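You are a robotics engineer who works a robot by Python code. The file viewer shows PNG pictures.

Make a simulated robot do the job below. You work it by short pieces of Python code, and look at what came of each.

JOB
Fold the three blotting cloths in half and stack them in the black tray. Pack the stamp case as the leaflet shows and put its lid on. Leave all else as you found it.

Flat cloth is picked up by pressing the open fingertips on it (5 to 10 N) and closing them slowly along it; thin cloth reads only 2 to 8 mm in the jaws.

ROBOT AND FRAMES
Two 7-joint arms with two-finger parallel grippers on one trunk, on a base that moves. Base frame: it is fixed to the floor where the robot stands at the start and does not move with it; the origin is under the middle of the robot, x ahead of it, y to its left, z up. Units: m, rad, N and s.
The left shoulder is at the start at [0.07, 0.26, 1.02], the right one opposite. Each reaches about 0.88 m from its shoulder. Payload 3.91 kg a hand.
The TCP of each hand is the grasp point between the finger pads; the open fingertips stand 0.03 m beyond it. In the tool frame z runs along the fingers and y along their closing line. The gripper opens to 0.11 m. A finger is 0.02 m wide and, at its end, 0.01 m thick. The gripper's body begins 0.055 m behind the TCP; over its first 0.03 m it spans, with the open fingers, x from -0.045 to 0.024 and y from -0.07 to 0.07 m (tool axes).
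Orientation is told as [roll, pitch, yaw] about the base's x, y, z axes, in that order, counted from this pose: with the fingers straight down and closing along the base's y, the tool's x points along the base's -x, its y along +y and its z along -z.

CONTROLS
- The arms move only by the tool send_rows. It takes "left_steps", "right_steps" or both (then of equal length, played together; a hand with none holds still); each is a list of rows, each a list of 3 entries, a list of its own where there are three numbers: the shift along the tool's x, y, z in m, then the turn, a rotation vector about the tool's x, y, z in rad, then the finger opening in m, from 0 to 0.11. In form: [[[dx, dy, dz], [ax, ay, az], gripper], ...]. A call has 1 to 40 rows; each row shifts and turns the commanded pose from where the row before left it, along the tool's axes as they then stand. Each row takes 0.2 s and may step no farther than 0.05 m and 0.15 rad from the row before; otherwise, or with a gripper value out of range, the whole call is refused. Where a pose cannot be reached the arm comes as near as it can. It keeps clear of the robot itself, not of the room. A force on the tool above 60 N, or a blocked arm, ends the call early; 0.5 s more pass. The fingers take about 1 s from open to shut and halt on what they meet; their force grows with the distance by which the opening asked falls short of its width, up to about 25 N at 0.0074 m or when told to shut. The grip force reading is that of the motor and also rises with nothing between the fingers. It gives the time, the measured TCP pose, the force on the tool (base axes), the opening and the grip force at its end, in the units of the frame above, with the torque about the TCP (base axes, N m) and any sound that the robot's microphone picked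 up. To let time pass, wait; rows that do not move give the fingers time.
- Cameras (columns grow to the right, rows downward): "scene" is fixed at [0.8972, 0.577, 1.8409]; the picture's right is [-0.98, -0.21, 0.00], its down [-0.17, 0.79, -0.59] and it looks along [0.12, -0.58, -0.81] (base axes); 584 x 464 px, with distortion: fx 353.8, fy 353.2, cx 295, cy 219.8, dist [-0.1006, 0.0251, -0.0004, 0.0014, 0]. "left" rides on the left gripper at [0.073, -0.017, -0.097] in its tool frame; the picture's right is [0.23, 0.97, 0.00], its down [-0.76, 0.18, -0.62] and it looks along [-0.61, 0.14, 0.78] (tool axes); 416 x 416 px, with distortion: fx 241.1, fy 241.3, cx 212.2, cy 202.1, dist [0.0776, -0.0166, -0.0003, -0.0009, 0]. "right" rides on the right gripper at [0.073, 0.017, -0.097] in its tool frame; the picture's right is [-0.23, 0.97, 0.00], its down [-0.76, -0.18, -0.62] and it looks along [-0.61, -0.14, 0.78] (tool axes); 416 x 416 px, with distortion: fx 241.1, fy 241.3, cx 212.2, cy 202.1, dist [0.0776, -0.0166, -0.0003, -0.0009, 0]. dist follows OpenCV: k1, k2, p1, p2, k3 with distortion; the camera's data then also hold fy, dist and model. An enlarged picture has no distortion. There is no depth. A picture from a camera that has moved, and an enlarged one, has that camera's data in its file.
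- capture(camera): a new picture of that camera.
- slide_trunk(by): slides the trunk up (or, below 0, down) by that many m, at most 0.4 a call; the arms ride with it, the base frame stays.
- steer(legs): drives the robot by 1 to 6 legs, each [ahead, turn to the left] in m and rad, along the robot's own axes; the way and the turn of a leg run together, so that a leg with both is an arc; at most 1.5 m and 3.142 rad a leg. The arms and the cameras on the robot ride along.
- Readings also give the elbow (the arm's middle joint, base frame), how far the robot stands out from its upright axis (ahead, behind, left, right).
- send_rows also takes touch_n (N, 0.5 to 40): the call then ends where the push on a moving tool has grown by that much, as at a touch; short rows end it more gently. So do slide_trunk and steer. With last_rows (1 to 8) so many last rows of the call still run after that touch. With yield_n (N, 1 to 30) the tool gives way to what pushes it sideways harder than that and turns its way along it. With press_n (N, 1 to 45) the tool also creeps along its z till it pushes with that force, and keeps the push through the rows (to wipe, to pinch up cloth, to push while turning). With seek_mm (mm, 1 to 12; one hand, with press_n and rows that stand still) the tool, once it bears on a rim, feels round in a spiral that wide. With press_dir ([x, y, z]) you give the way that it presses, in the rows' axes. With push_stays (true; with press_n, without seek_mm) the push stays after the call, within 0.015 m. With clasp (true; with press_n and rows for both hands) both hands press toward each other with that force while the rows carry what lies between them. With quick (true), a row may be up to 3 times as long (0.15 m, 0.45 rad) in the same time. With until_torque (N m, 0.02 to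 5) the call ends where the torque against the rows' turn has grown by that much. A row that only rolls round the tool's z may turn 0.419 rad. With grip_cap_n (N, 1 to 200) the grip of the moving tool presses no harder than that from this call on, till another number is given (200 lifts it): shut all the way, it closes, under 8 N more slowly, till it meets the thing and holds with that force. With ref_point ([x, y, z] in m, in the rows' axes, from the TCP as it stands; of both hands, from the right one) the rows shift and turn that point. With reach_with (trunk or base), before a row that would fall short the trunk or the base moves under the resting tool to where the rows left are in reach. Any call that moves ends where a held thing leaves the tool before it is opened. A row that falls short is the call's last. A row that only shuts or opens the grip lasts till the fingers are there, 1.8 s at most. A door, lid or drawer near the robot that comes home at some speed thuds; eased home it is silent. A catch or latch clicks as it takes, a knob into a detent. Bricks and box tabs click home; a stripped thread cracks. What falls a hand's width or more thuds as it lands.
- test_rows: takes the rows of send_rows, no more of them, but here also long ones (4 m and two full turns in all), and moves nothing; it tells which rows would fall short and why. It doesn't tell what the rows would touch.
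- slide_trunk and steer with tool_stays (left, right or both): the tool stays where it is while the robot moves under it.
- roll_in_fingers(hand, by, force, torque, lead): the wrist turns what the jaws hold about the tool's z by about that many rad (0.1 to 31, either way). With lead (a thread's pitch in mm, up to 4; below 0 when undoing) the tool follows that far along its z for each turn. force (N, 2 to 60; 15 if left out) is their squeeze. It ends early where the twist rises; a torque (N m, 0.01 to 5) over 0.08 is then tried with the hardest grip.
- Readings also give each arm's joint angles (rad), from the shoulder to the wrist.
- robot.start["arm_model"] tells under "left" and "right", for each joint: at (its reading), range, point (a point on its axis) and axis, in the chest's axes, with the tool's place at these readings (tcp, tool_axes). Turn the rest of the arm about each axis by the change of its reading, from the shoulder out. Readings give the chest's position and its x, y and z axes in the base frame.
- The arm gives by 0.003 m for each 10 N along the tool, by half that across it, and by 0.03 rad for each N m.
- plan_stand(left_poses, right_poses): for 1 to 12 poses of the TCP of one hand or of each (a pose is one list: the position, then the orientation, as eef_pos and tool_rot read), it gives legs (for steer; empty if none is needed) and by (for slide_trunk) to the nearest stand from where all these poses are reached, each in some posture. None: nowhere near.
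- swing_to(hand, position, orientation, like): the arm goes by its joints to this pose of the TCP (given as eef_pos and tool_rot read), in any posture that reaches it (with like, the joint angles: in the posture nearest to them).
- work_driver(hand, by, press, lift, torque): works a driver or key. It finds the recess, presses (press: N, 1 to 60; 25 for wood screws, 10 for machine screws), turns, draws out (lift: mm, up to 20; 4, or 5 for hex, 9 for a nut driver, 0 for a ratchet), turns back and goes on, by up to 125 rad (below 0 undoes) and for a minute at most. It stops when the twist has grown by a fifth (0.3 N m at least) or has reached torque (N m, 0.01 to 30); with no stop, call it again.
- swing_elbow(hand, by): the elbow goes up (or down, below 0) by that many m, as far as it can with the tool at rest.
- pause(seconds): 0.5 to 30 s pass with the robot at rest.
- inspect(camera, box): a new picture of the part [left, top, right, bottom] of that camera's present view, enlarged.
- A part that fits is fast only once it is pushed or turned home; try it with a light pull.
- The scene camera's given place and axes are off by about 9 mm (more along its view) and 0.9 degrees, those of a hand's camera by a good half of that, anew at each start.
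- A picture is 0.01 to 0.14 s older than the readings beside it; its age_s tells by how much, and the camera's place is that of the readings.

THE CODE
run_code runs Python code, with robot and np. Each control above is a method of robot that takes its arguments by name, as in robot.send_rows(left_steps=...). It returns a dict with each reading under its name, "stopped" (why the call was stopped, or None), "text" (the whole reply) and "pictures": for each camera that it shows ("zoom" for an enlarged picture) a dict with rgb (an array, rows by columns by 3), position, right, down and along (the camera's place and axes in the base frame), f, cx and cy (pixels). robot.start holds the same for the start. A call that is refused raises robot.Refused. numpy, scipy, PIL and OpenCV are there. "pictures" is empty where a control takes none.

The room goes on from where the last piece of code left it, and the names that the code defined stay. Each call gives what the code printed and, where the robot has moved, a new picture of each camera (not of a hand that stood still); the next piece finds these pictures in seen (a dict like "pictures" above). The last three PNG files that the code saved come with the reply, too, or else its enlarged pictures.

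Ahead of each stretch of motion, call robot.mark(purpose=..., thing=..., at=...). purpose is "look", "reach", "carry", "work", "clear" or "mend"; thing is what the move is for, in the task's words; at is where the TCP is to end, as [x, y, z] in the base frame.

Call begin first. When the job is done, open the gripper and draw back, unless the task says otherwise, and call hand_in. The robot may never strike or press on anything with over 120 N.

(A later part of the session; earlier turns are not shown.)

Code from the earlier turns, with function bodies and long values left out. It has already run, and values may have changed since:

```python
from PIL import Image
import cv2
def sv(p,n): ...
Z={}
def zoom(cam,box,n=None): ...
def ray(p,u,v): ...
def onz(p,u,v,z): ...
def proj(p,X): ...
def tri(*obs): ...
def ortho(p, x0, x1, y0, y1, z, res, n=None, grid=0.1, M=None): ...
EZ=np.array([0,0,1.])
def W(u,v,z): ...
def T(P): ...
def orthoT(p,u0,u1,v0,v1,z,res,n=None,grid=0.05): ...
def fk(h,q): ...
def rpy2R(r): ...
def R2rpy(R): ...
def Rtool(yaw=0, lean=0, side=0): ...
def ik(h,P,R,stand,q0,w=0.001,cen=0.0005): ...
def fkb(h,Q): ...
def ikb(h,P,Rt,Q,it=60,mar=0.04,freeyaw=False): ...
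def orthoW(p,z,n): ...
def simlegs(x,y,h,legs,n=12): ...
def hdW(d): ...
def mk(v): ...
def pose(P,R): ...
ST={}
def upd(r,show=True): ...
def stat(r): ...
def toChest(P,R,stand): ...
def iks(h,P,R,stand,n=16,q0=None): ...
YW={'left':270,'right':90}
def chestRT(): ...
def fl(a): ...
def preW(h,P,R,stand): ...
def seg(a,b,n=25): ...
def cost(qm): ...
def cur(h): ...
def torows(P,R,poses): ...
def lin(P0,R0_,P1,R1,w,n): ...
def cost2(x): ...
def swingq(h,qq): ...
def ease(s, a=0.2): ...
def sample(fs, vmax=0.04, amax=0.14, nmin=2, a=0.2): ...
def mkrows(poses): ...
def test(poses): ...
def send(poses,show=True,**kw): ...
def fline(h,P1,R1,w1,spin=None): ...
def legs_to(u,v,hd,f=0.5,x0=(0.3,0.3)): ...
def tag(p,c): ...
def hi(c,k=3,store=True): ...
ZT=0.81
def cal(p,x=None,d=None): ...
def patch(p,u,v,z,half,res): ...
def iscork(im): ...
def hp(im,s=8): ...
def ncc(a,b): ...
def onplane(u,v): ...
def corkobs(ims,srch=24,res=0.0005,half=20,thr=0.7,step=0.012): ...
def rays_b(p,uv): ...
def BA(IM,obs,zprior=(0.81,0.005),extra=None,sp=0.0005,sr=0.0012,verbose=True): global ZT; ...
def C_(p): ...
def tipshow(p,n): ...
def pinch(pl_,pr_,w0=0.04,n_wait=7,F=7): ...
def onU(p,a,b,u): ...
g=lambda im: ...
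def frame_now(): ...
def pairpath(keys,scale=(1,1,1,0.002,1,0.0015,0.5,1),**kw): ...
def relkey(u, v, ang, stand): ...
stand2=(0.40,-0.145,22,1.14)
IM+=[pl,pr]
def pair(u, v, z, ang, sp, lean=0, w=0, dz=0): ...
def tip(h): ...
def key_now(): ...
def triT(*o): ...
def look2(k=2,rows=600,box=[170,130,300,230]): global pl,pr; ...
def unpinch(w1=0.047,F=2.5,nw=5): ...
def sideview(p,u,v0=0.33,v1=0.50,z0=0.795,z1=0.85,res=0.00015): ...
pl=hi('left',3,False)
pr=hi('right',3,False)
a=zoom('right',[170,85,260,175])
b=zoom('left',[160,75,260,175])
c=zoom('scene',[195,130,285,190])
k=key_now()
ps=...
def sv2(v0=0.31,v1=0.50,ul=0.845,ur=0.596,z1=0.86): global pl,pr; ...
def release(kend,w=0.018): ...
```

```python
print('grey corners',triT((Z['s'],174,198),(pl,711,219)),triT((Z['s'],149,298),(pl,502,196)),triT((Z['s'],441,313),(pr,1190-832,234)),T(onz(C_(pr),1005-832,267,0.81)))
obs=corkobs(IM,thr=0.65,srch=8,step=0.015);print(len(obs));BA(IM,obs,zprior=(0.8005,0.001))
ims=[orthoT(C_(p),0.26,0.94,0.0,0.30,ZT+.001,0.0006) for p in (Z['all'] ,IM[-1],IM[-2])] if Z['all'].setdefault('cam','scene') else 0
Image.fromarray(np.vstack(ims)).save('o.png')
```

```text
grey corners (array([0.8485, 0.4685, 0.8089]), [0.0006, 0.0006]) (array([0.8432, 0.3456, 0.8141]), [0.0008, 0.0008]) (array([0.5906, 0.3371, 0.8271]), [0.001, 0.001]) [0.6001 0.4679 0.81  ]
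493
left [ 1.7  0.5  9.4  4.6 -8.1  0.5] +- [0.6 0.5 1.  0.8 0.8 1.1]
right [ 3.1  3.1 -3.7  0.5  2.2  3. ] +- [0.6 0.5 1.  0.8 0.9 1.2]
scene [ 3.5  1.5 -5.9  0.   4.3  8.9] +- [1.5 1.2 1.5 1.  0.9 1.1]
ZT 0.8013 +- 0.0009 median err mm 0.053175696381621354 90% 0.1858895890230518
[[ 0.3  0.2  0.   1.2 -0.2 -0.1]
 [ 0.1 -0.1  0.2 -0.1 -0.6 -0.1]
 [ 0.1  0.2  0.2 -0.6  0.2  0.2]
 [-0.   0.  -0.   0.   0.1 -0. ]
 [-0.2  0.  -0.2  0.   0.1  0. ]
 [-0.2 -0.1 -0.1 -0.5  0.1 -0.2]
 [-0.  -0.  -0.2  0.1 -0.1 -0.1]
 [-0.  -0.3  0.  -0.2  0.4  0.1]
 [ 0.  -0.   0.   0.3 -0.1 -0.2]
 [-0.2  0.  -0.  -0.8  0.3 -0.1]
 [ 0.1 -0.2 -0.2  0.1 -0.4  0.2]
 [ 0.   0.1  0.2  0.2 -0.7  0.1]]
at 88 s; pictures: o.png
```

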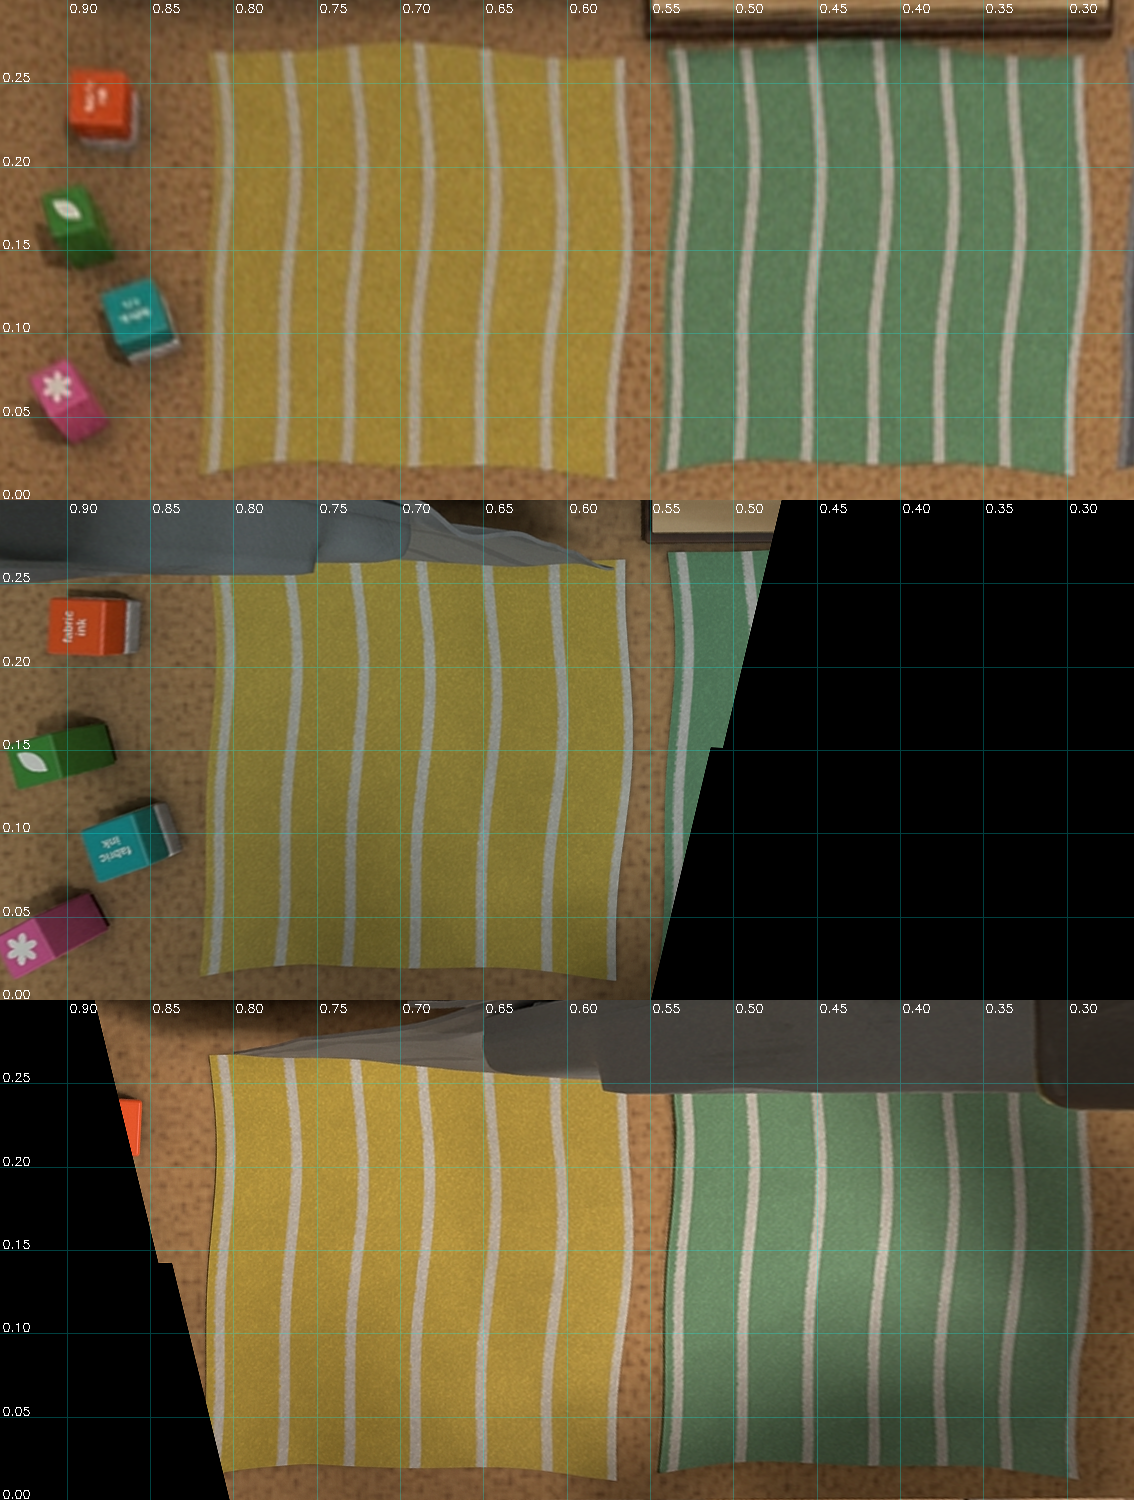

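```python
robot.mark(purpose='reach',thing='yellow blotting cloth',at=fl(W(0.799,0.141,0.832)))
k=list(key_now());k[6]=0.04
ps=pairpath([k,(0.695,0.185,0.875,-0.5,0.223,4,0.04),(0.687,0.1415,0.835,-0.77,0.224,0,0.04),(0.687,0.1405,0.809,-0.77,0.224,0,0.04)],vmax=0.025,a=0.3)
if test(ps): r=send(ps)
pl=hi('left',2,False);pr=hi('right',2,False)
a=orthoT(C_(pl),0.72,0.88,0.04,0.24,ZT+.001,0.0004,grid=0.02);b=orthoT(C_(pr),0.5,0.66,0.04,0.24,ZT+.001,0.0004,grid=0.02)
Image.fromarray(np.hstack([a[:500,:400],b[:500,:400]])).save('o.png')
```

```text
test: 13 rows: every row is in reach
t=91.0 stopped: None
  left [0.7996 0.1425 0.8387] rot [   0.2    0.3 -171.9] F [0.0, 0.1, 0.3] w 0.0384 g 0.1 q [ 1.84  0.65 -2.14  2.22 -1.13 -0.06  1.1 ]
  right [0.5752 0.1397 0.8386] rot [-0.2  0.   8.2] F [-0.3, 0.2, 0.0] w 0.0384 g 0.0 q [ 1.77 -0.25 -1.9   1.98 -1.15  0.03  2.6 ]
  base [ 0.4017 -0.1423] hd 22.1 chest z 1.1394
  err left [ 0.0006  0.0005 -0.0003] 0.36
  err right [ 0.0002  0.0007 -0.0004] 0.27
at 91 s; pictures: scene, right, left, o.png
```

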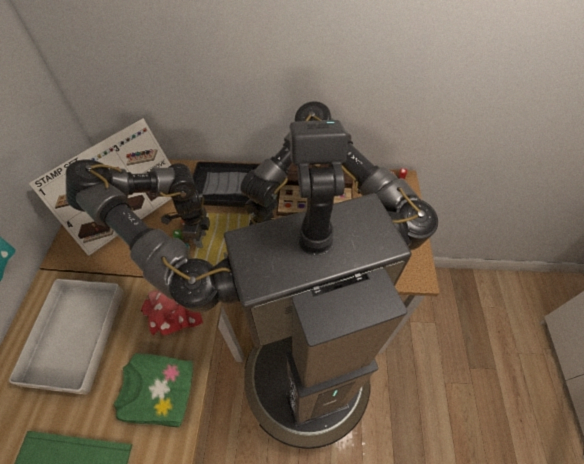

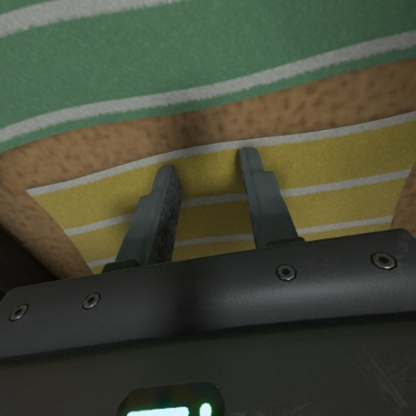

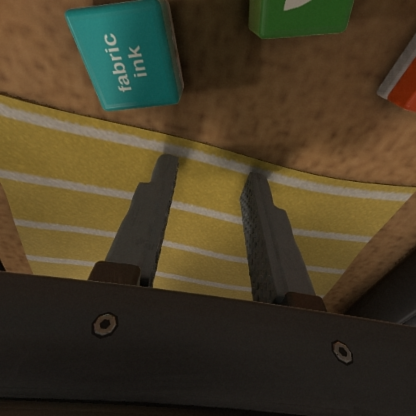

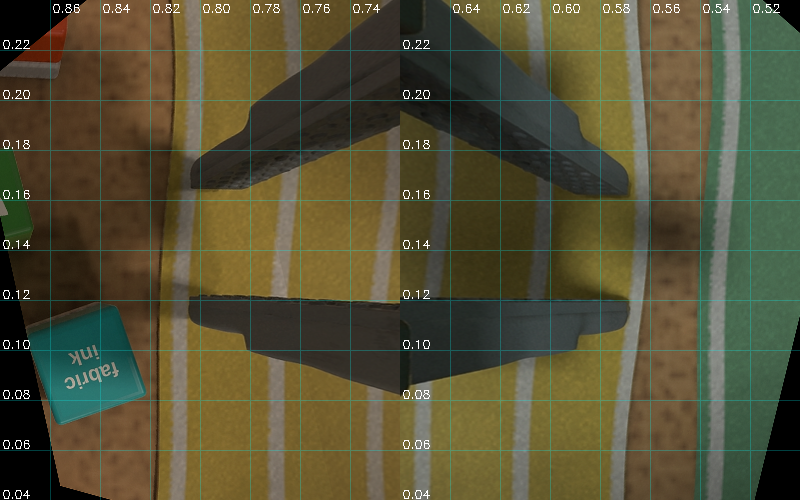

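```python
robot.mark(purpose='work',thing='yellow blotting cloth',at=fl(W(0.80,0.2,0.985)))
def pinch2(w0=0.0384,n_wait=6,F=7):
    ws=[w0]*n_wait+list(np.arange(0.034,0.001,-0.005))+[0,0,0,0]
    return send({h:[(*cur(h),w) for w in ws] for h in('left','right')},press_n=F)
r=pinch2()
if min(ST['left_width'],ST['right_width'])>0.0015:
    k=key_now()
    ps=pairpath([k,(0.687,0.145,0.88,-0.6,0.223,0),(0.69,0.17,0.945,-0.3,0.222,2),(0.70,0.25,0.968,0,0.222,5)],vmax=0.018,a=0.3)
    if test(ps): r=send(ps)
look2(box=[170,130,300,240])
```

```text
t=99.5 stopped: None
  left [0.7992 0.1419 0.8315] rot [   0.3    0.4 -171.9] F [1.3, -0.4, 7.2] w 0.0032 g 2.9 q [ 1.82  0.65 -2.13  2.21 -1.13 -0.09  1.1 ]
  right [0.5755 0.139  0.8313] rot [0.  0.  8.1] F [-0.4, 0.6, 6.2] w 0.0025 g 25.1 q [ 1.75 -0.25 -1.92  1.96 -1.14  0.02  2.59]
  base [ 0.4017 -0.1423] hd 22.1 chest z 1.1394
  err left [-0.0004 -0.0006 -0.0072] 0.16
  err right [ 0.0002 -0.0008 -0.0073] 0.21
test: 21 rows: every row is in reach
t=104.1 stopped: None
  left [0.8117 0.2486 0.995 ] rot [   4.7   -0.2 -171.5] F [-0.2, 0.2, -0.1] w 0.0032 g 2.3 q [ 2.11  0.56 -2.    1.9  -1.25  0.33  0.92]
  right [0.5885 0.2481 0.9956] rot [-5.  -0.1  8.5] F [-0.2, -0.3, -0.1] w 0.0025 g 24.8 q [ 2.12 -0.09 -1.82  1.81 -1.2   0.39  2.29]
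  base [ 0.4017 -0.1423] hd 22.1 chest z 1.1389
  err left [ 0.0007  0.0012 -0.0029] 0.45
  err right [-0.0005  0.0007 -0.0023] 0.29
at 105 s; pictures: scene, right, left, o.png, s.png
```

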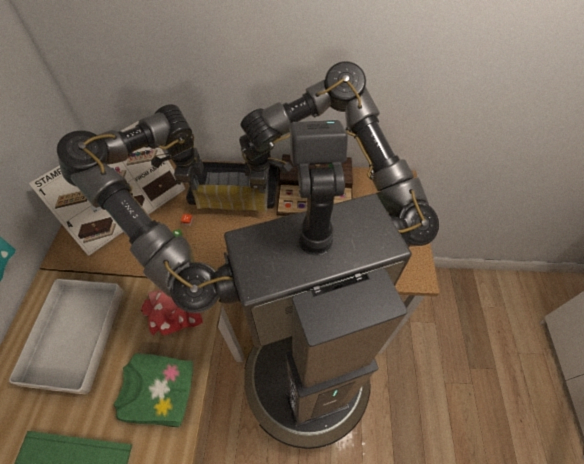

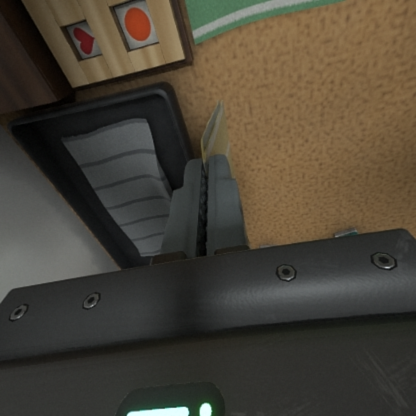

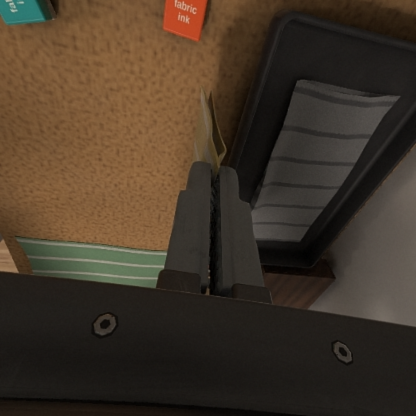

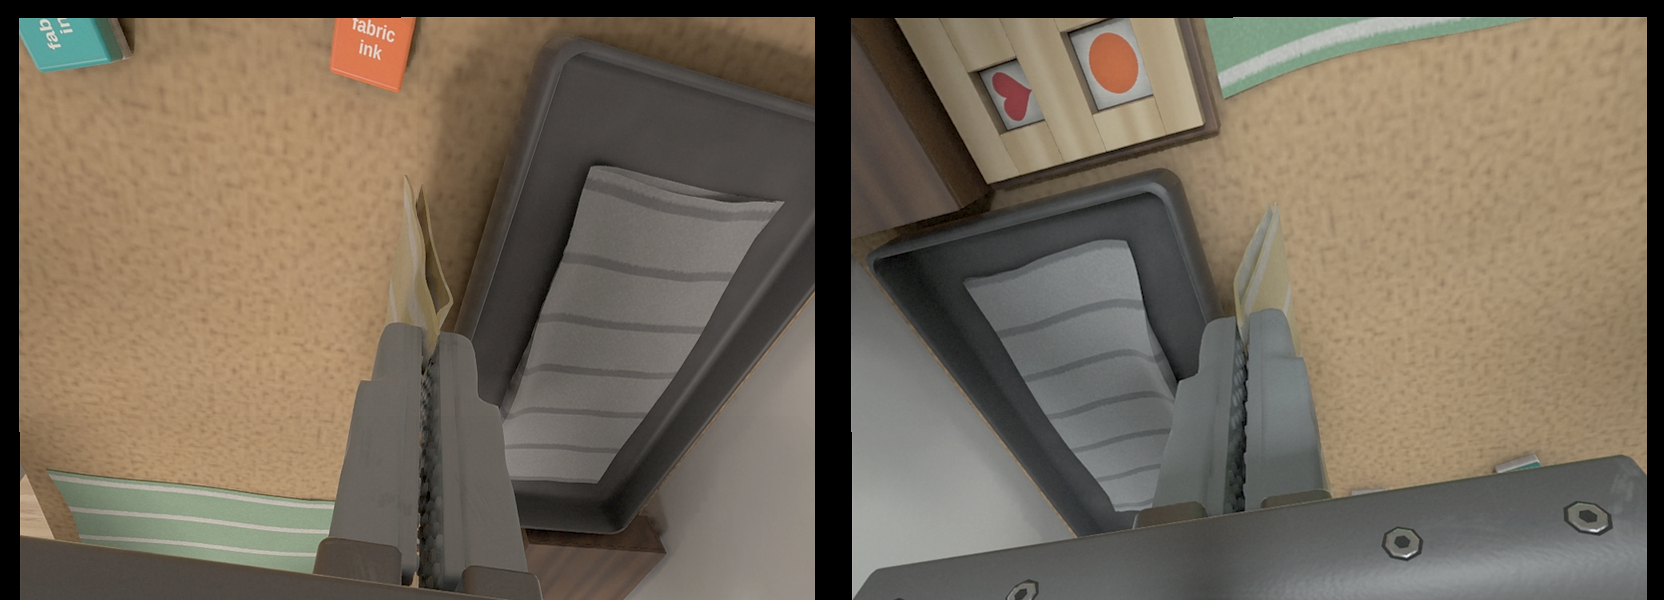

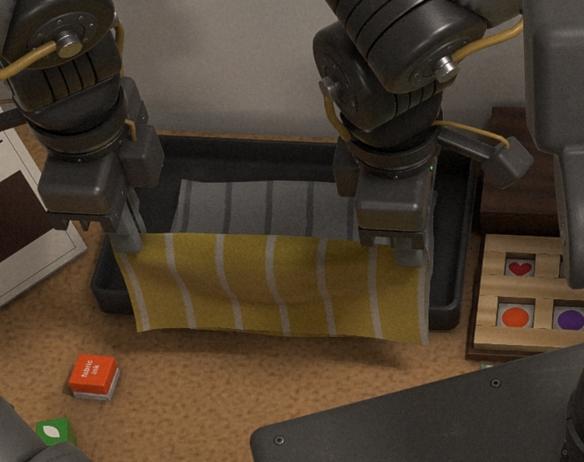

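```python
print(triT((Z['s'],138,331),(pl,407,177)),triT((Z['s'],429,346),(pr,1275-832,204)),np.round(key_now(),4))
IM+=[hi('left'),hi('right')]
robot.mark(purpose='carry',thing='yellow blotting cloth',at=fl(W(0.832,0.34,0.856)))
k=key_now()
ps=pairpath([k,(0.712,0.36,0.965,0,0.222,9),(0.72,0.445,0.945,0,0.222,13),(0.7205,0.466,0.928,0,0.222,14)],vmax=0.016,a=0.4)
if test(ps): r=send(ps)
look2(box=[170,110,300,220])
```

```text
(array([0.8294, 0.2474, 0.8539]), [0.0003, 0.0003]) (array([0.5806, 0.2471, 0.856 ]), [0.001, 0.001]) [ 0.7001  0.2509  0.9654 -0.0805  0.2231  4.8414  0.     -0.0006]
test: 24 rows: every row is in reach
t=109.6 stopped: None
  left [0.8319 0.4587 0.9571] rot [  14.     0.2 -171. ] F [-0.2, 0.1, 0.1] w 0.0029 g 2.7 q [ 1.88  0.14 -2.15  0.92 -1.07  0.46  0.5 ]
  right [0.6105 0.4587 0.9574] rot [-14.    0.1   8.8] F [0.0, 0.1, -0.2] w 0.0025 g 24.8 q [ 1.99 -0.15 -2.21  1.16 -1.11  0.41  1.71]
  base [ 0.4017 -0.1423] hd 22.1 chest z 1.1386
  err left [ 0.0004 -0.0001 -0.    ] 0.32
  err right [ 0.001  -0.      0.0003] 0.12
at 110 s; pictures: scene, right, left, o.png, s.png
```

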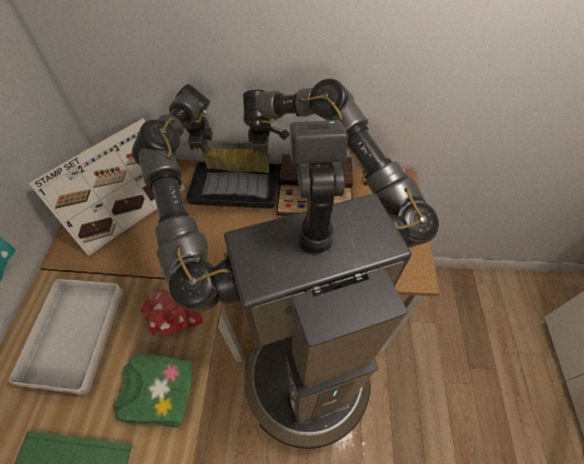

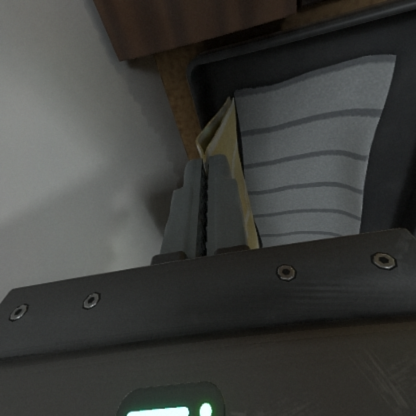

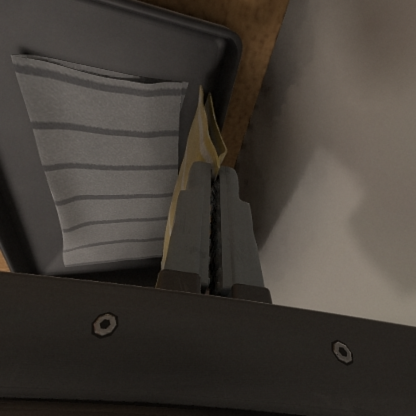

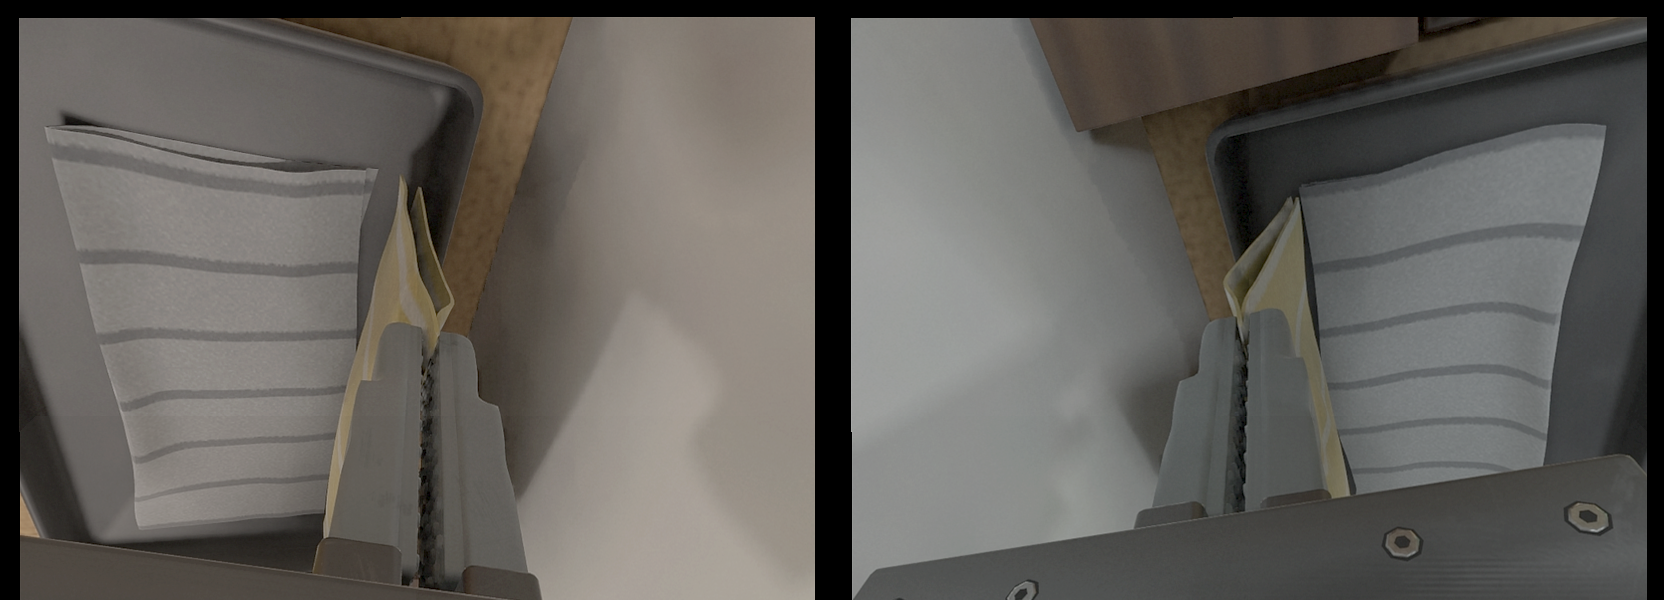

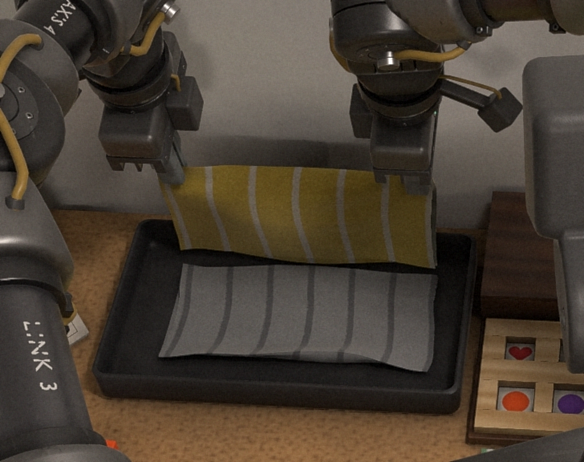

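```python
k=key_now()
ps=pairpath([k,(0.7205,0.456,0.92,0.5,0.222,15),(0.7205,0.424,0.888,0.5,0.222,22),(0.7205,0.389,0.855,0.5,0.222,31),(0.7205,0.359,0.833,0.5,0.222,38)],vmax=0.012,a=0.2)
if test(ps): r=send(ps)
sv2(ul=0.848,ur=0.598)
```

```text
test: 17 rows: every row is in reach
t=113.5 stopped: None
  left [0.832  0.3398 0.8572] rot [  37.9   -0.4 -170.8] F [0.1, -0.2, 0.2] w 0.0032 g 2.8 q [ 1.74  0.68 -2.1   1.89 -0.62 -0.45  0.68]
  right [0.6088 0.3411 0.8565] rot [-37.9  -0.1   9.5] F [0.0, -0.3, -0.3] w 0.0025 g 24.7 q [ 1.87 -0.37 -2.21  1.66 -1.28 -0.24  2.4 ]
  base [ 0.4017 -0.1423] hd 22.1 chest z 1.1386
  err left [0.0007 0.0003 0.0006] 0.42
  err right [-0.0005 -0.0004 -0.0001] 0.29
at 114 s; pictures: scene, right, left, sv.png
```

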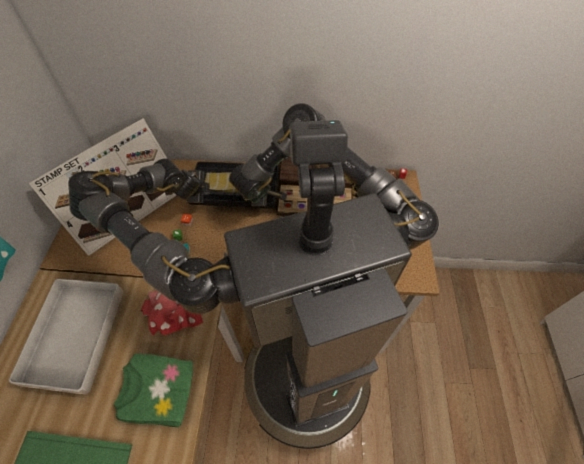

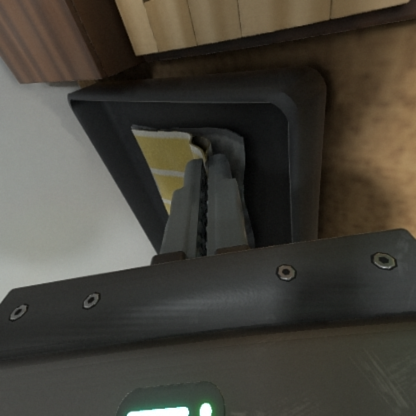

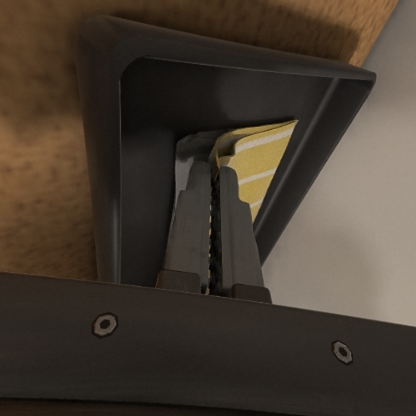

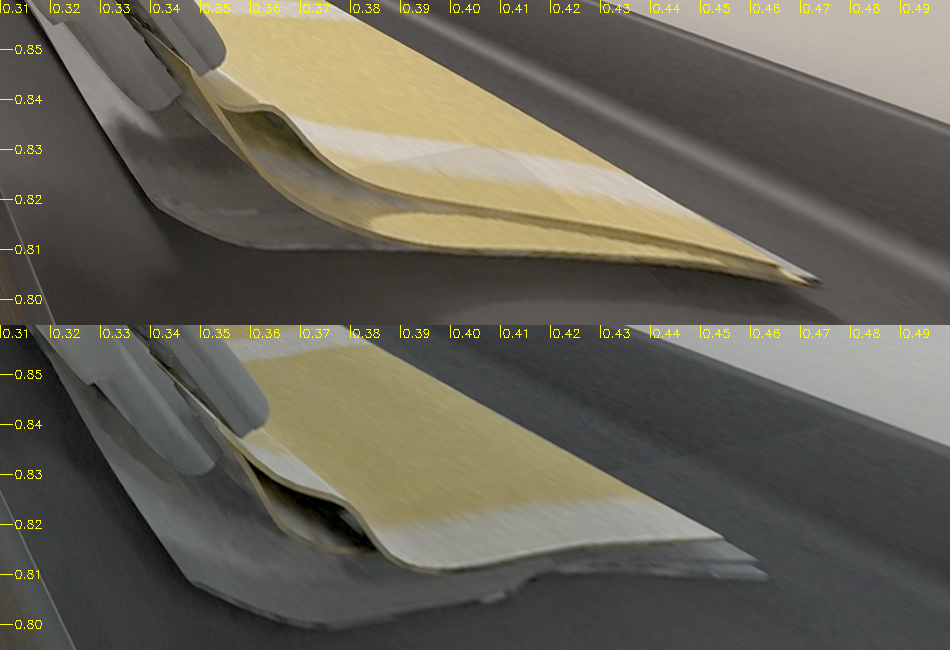

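```python
x,y,hh=ST['robot x, y, heading'];leg=[-0.09,float(hdW(5)-hh)];e=simlegs(x,y,hh,[leg])[-1];stand3=(*T([e[0],e[1],0])[:2],5,1.14);print(stand3)
for z in(0.832,0.99):
  for h,u in(('left',.524),('right',.30)): o=iks(h,W(u,0.141,z),Rtool(YW[h]),stand3);print(h,np.round(o[0],2),'e %.3f m %.2f'%o[1:3],o[3])
u,v,an=relkey(0.412,0.141,-0.77,stand3);print(u,v,an)
robot.mark(purpose='clear',thing='yellow blotting cloth',at=fl(W(0.83,0.31,0.89)))
def release(keys,w=0.018,dry=False):
    k=list(key_now());l=np.radians(k[5]);k[6]=w
    k1=list(k);k1[1]-=0.03*np.sin(l);k1[2]+=0.03*np.cos(l)
    ps=pairpath([k,k1]+keys,vmax=0.028,a=0.3)
    for h in ps: ps[h]=[(*cur(h),w)]*3+ps[h]
    if test(ps): return send(ps)
r=release([(0.69,0.29,0.895,2,0.222,20,0.03),(u,v,0.90,an,0.224,0,0.04)])
if r:
    look2()
    robot.mark(purpose='reach',thing='green blotting cloth',at=fl(W(0.524,0.1425,0.832)))
    r=upd(robot.steer(legs=[leg]));print(np.round(key_now(),4))
```

```text
(np.float64(0.3807480647404463), np.float64(-0.22952510786411812), 5, 1.14)
left [ 1.75  0.22 -1.99  2.21 -1.16 -0.08  1.85] e 0.000 m 0.30 [ 0.3816  0.1104 -0.308 ]
right [ 1.71  0.22 -1.95  2.28 -1.22 -0.11  2.1 ] e 0.000 m 0.23 [ 0.3621 -0.1127 -0.308 ]
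left [ 2.11  0.3  -1.8   2.28 -1.18  0.35  1.91] e 0.000 m 0.23 [ 0.3816  0.1104 -0.15  ]
right [ 2.41  0.17 -2.18  2.35 -0.72  0.33  2.15] e 0.000 m 0.16 [ 0.3621 -0.1127 -0.15  ]
0.5403290919947982 0.20270020881480688 16.293459762985968
test: 19 rows: every row is in reach
t=118.4 stopped: None
  left [0.6475 0.1713 0.9285] rot [   0.3   -0.1 -155. ] F [0.0, 0.0, 0.1] w 0.0412 g 0.1 q [ 2.01  0.25 -1.92  2.28 -1.12  0.17  1.89]
  right [0.433  0.2341 0.9299] rot [-0.3  0.  24.8] F [-0.3, -0.4, -0.4] w 0.0395 g 0.1 q [ 2.03  0.24 -1.91  2.36 -1.11  0.16  2.18]
  base [ 0.4017 -0.1423] hd 22.1 chest z 1.1387
  err left [-0.0004  0.     -0.0015] 0.31
  err right [ 0.0002 -0.     -0.0001] 0.37
t=119.9 stopped: None
  left [0.5248 0.1437 0.9276] rot [   0.2   -0.2 -172. ] F [0.1, -0.1, 0.0] w 0.0412 g 0.1 q [ 2.01  0.25 -1.92  2.28 -1.12  0.17  1.88]
  right [0.3009 0.1405 0.9295] rot [0.  0.3 7.8] F [0.2, -0.4, -0.1] w 0.0395 g 0.1 q [ 2.03  0.24 -1.91  2.35 -1.11  0.16  2.18]
  base [ 0.3788 -0.2333] hd 5.1 chest z 1.1387
[ 0.4128  0.1422  0.8986 -0.8497  0.224   0.1145  0.     -0.0019]
at 120 s; pictures: scene, right, left, o.png, s.png
```

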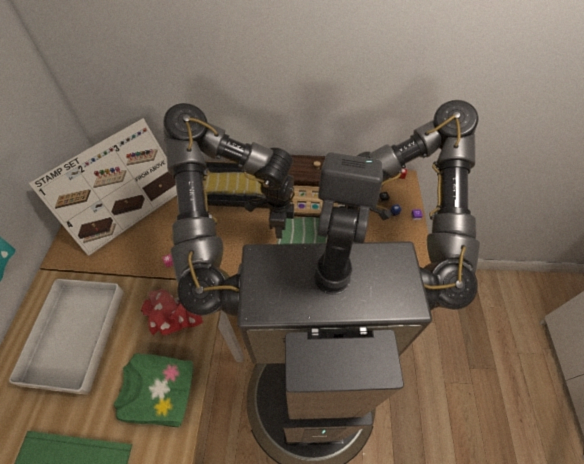

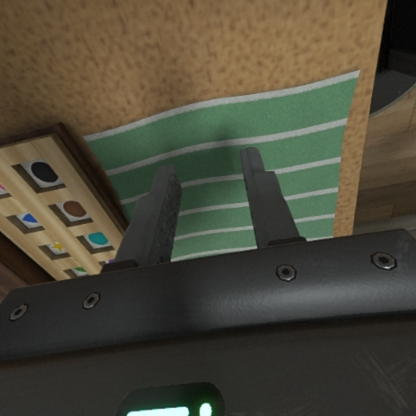

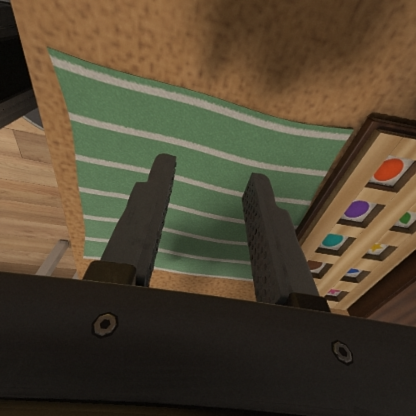

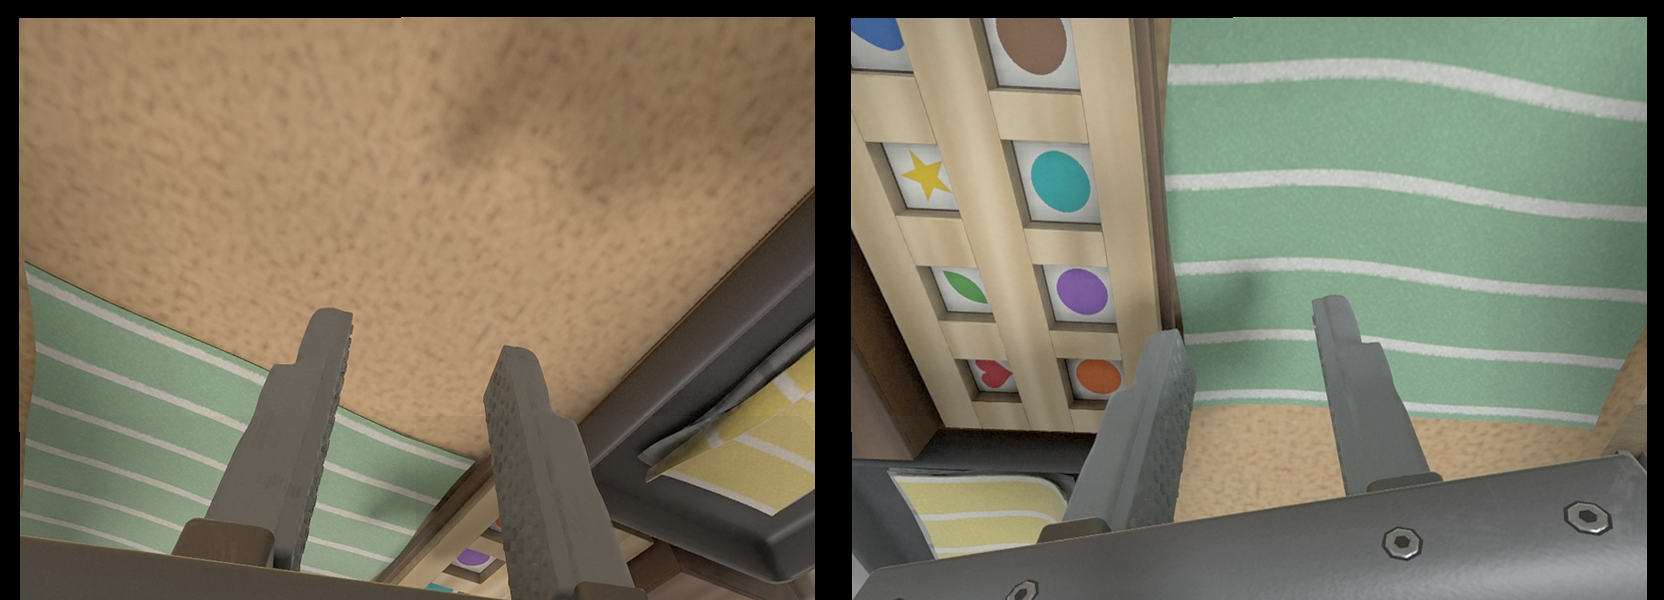

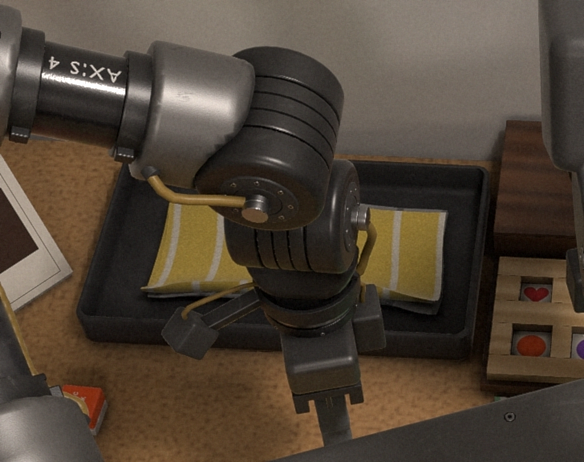

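```python
IM+=[pl,pr];IM+=[hi('left'),hi('right')]
q=C_(IM[-2]);print('green L',T(onz(q,*(np.array([49,48])*3),ZT+.001)),T(onz(q,*(np.array([353,130])*3),ZT+.001)))
a=orthoT(C_(IM[-2]),0.41,0.57,0.0,0.29,ZT+.001,0.0005,grid=0.02);b=orthoT(C_(IM[-1]),0.25,0.41,0.0,0.29,ZT+.001,0.0005,grid=0.02)
Image.fromarray(np.hstack([a,b])).save('g.png')
k=list(key_now());k[6]=0.04
ps=pairpath([k,(0.412,0.141,0.808,-0.77,0.224,0,0.04)],vmax=0.02,a=0.4)
if test(ps):
  r=send(ps)
  robot.mark(purpose='work',thing='green blotting cloth',at=fl(W(0.53,0.17,0.99)))
  r=pinch2(w0=0.04,n_wait=5)
  if min(ST['left_width'],ST['right_width'])>0.0015:
    k=key_now()
    u,v,an=relkey(0.64,0.23,0,stand2);print(u,v,an)
    ps=pairpath([k,(0.412,0.145,0.88,-0.77,0.223,0),(0.425,0.158,0.94,-3,0.222,0),(u,v,0.97,an,0.222,3)],vmax=0.018,a=0.3)
    if test(ps): r=send(ps)
look2(box=[170,130,330,250])
```

```text
green L [0.5488 0.0124 0.8023] [0.5407 0.2721 0.8023]
test: 8 rows: every row is in reach
t=122.0 stopped: None
  left [0.5229 0.1417 0.8388] rot [   0.3   -0.1 -172.1] F [-0.2, -0.1, -0.1] w 0.0412 g 0.0 q [ 1.81  0.21 -2.04  2.21 -1.09 -0.06  1.84]
  right [0.2987 0.1384 0.8381] rot [-0.1  0.2  7.8] F [-0.3, 0.0, -0.5] w 0.0395 g 0.1 q [ 1.8   0.2  -2.02  2.29 -1.12 -0.09  2.13]
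  base [ 0.3787 -0.2334] hd 5.1 chest z 1.1386
  err left [-0.0011 -0.0008  0.0008] 0.32
  err right [-0.0013 -0.0011  0.0001] 0.28
t=127.2 stopped: None
  left [0.5223 0.1407 0.8316] rot [   0.3    0.4 -172.1] F [0.1, -0.7, 4.2] w 0.0 g 20.2 q [ 1.79  0.2  -2.05  2.2  -1.1  -0.07  1.83]
  right [0.299  0.1376 0.8313] rot [-0.1 -0.2  7.8] F [-0.2, -0.1, 11.9] w 0.0025 g 25.5 q [ 1.78  0.2  -2.03  2.28 -1.12 -0.11  2.12]
  base [ 0.3787 -0.2334] hd 5.1 chest z 1.1387
  err left [-0.0007 -0.001  -0.0072] 0.52
  err right [ 0.0002 -0.0008 -0.0068] 0.34
at 127 s; pictures: scene, right, left, g.png, o.png, s.png
```

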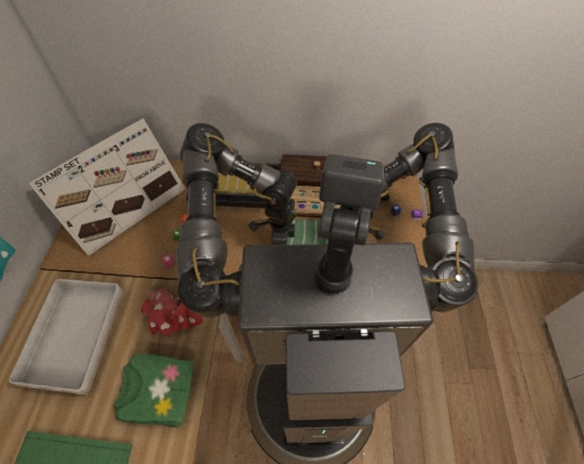

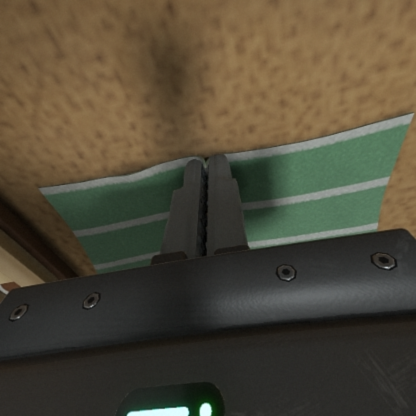

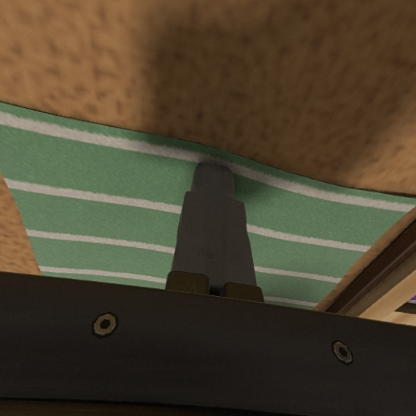

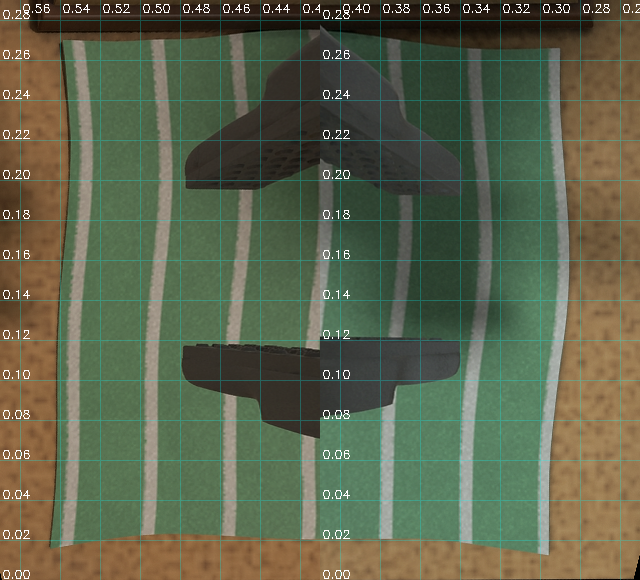

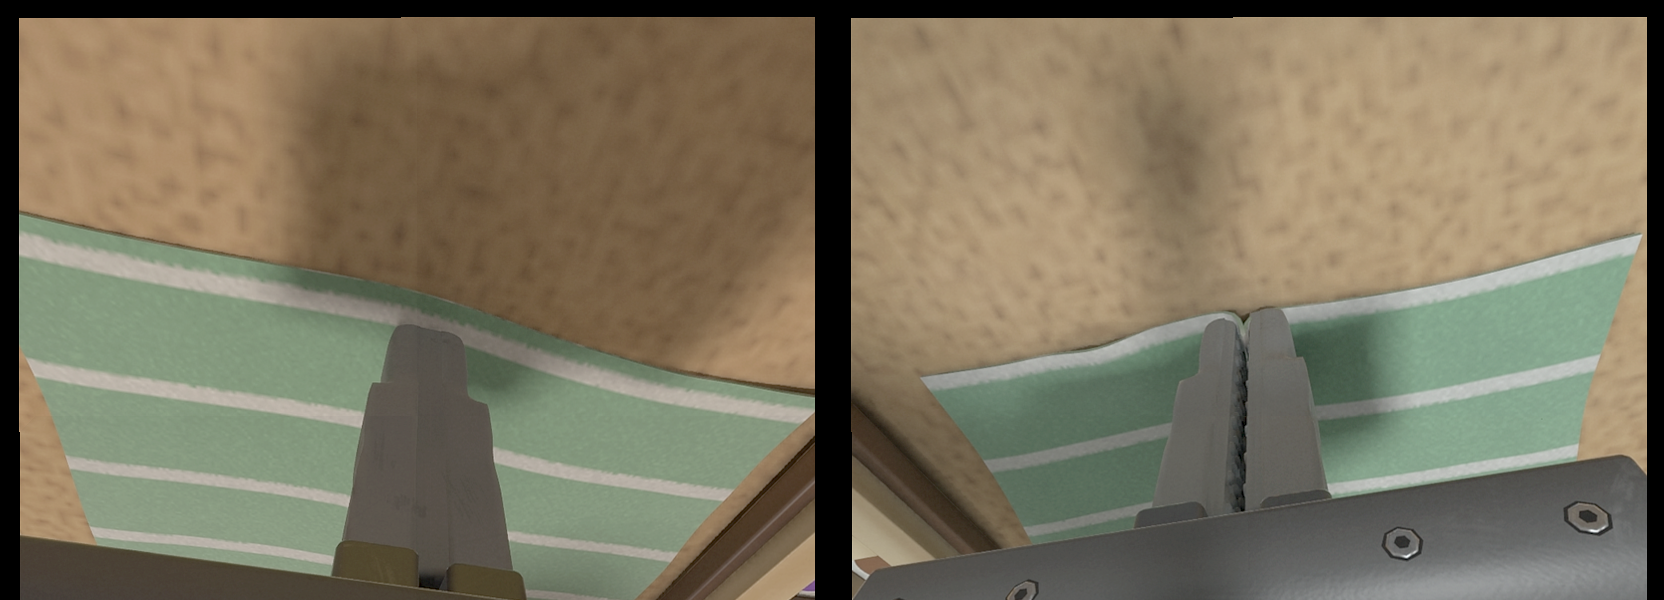

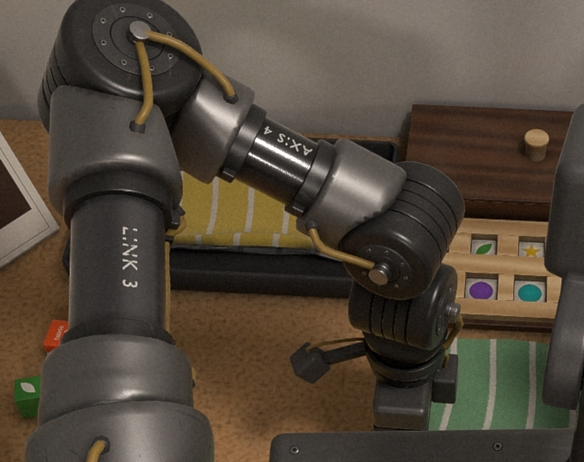

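```python
print(r['text'][:900])
pl=hi('left',3,False);pr=hi('right',3,False)
a=orthoT(C_(pl),0.43,0.59,0.0,0.29,ZT+.001,0.0005,grid=0.02);b=orthoT(C_(pr),0.25,0.41,0.0,0.29,ZT+.001,0.0005,grid=0.02)
Image.fromarray(np.hstack([a,b])).save('g.png')
```

```text
time: 127.2
left_eef_pos: [1.0816, -0.0366, 0.8316]
left_tool_rot: [0.005, 0.007, -3.004]
left_contact_force: [0.1, -0.7, 4.2]
left_mean force: [0.02, 0.52, 5.88]
left_torque: [0.01, -0.02, 0.0]
left_width: 0.0
left_gripper_force: 20.2
left_joint angles: [1.792, 0.195, -2.049, 2.201, -1.1, -0.072, 1.833]
left_elbow: [1.286, -0.044, 1.207]
right_eef_pos: [0.8604, -0.0675, 0.8313]
right_tool_rot: [-0.002, -0.003, 0.136]
right_contact_force: [-0.2, -0.1, 11.9]
right_mean force: [-0.26, 0.2, 5.88]
right_torque: [-0.04, 0.07, 0.02]
right_width: 0.0025
right_gripper_force: 25.5
right_joint angles: [1.775, 0.199, -2.03, 2.283, -1.119, -0.113, 2.117]
right_elbow: [0.69, -0.191, 1.202]
left joints allow a turn about the tool's z of: [4.712, -1.047]
right joints allow a turn about the tool's z of: [0.873, -5.061]
trunk travel left (down, up): [-0.649, 0.291]
robot x, y, heading: [0.8828, 0.3113, -
at 127 s; pictures: g.png
```

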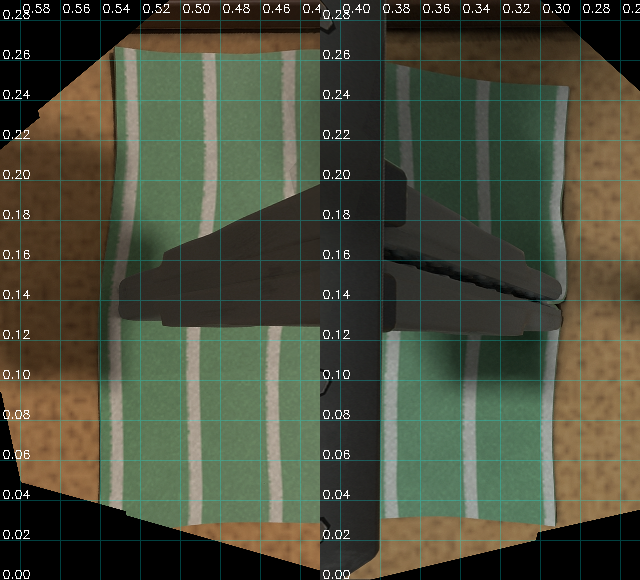

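```python
robot.mark(purpose='mend',thing='green blotting cloth',at=fl(W(0.525,0.142,0.832)))
P0,R=cur('left');R1=Rtool(269.3)
ps={'left':[(P0+EZ*0.006,R,0),(P0+EZ*0.01,R1,0.02),(W(0.525,0.142,0.842),R1,0.046),(W(0.525,0.142,0.84),R1,0.046),(W(0.525,0.142,0.837),R1,0.046)]}
r=send(ps)
ws=[0.046]*7+list(np.arange(0.042,0.001,-0.004))+[0,0,0,0]
r=send({'left':[(*cur('left'),w) for w in ws]},press_n=9)
```

```text
t=128.6 stopped: None
  left [0.5256 0.1423 0.8346] rot [  -0.2   -0.2 -172. ] F [0.0, 0.1, 0.2] w 0.0462 g 0.1 q [ 1.8   0.22 -2.04  2.2  -1.1  -0.06  1.81]
  right [0.299  0.1376 0.8314] rot [-0.2 -0.1  7.8] F [-0.5, 0.0, 8.1] w 0.0025 g 25.2 q [ 1.78  0.2  -2.03  2.28 -1.12 -0.11  2.12]
  base [ 0.3787 -0.2334] hd 5.1 chest z 1.1386
  err left [ 0.0006  0.0003 -0.0024] 0.29
t=142.9 stopped: None
  left [0.5247 0.1426 0.8315] rot [   0.2    0.1 -171.7] F [1.4, -0.8, 8.6] w 0.0053 g 4.7 q [ 1.79  0.21 -2.04  2.2  -1.1  -0.07  1.82]
  right [0.299  0.1375 0.8313] rot [-0.2 -0.2  7.8] F [-0.4, -0.6, 8.4] w 0.0025 g 25.1 q [ 1.78  0.2  -2.03  2.28 -1.12 -0.11  2.12]
  base [ 0.3787 -0.2334] hd 5.1 chest z 1.1386
  err left [-0.0009  0.0003 -0.0031] 0.61
at 143 s; pictures: scene, left
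```

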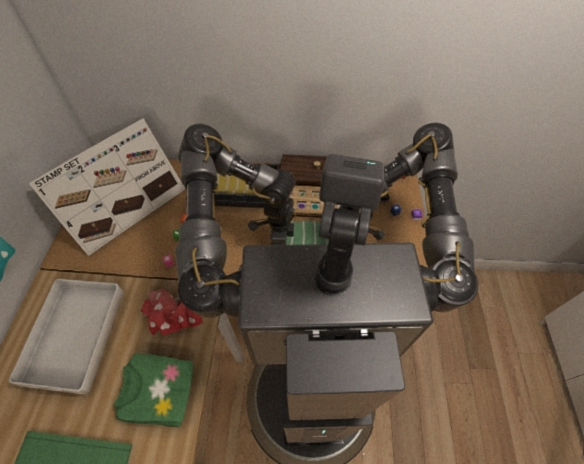

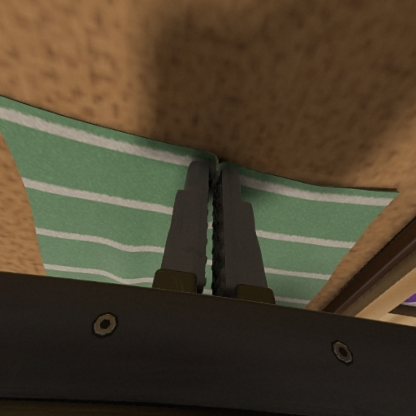

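```python
robot.mark(purpose='work',thing='green blotting cloth',at=fl(W(0.55,0.19,1.0)))
k=key_now()
u,v,an=relkey(0.64,0.23,0,stand2);print(u,v,an)
ps=pairpath([k,(0.412,0.142,0.815,-1,0.2245,0),(0.412,0.145,0.88,-0.9,0.224,0),(0.425,0.158,0.94,-3,0.223,0),(u,v,0.972,an,0.223,3)],vmax=0.018,a=0.35)
if test(ps): r=send(ps)
look2(box=[200,150,330,250])
```

```text
0.4993652288827383 0.19516016978185857 -16.8960909728864
test: 23 rows: every row is in reach
t=147.8 stopped: None
  left [0.6086 0.2277 0.9974] rot [  2.9  -0.7 171.9] F [0.0, 0.3, -0.1] w 0.0025 g 25.1 q [ 2.14  0.48 -1.97  2.03 -1.21  0.36  1.14]
  right [0.3932 0.1617 0.9991] rot [-2.9  0.  -7.7] F [0.1, 0.1, -0.1] w 0.0025 g 24.8 q [ 2.14  0.04 -1.78  2.06 -1.17  0.38  2.41]
  base [ 0.3787 -0.2334] hd 5.1 chest z 1.138
  err left [ 0.0021  0.0017 -0.0046] 0.69
  err right [ 0.      0.0004 -0.0029] 0.47
at 148 s; pictures: scene, right, left, o.png, s.png
```

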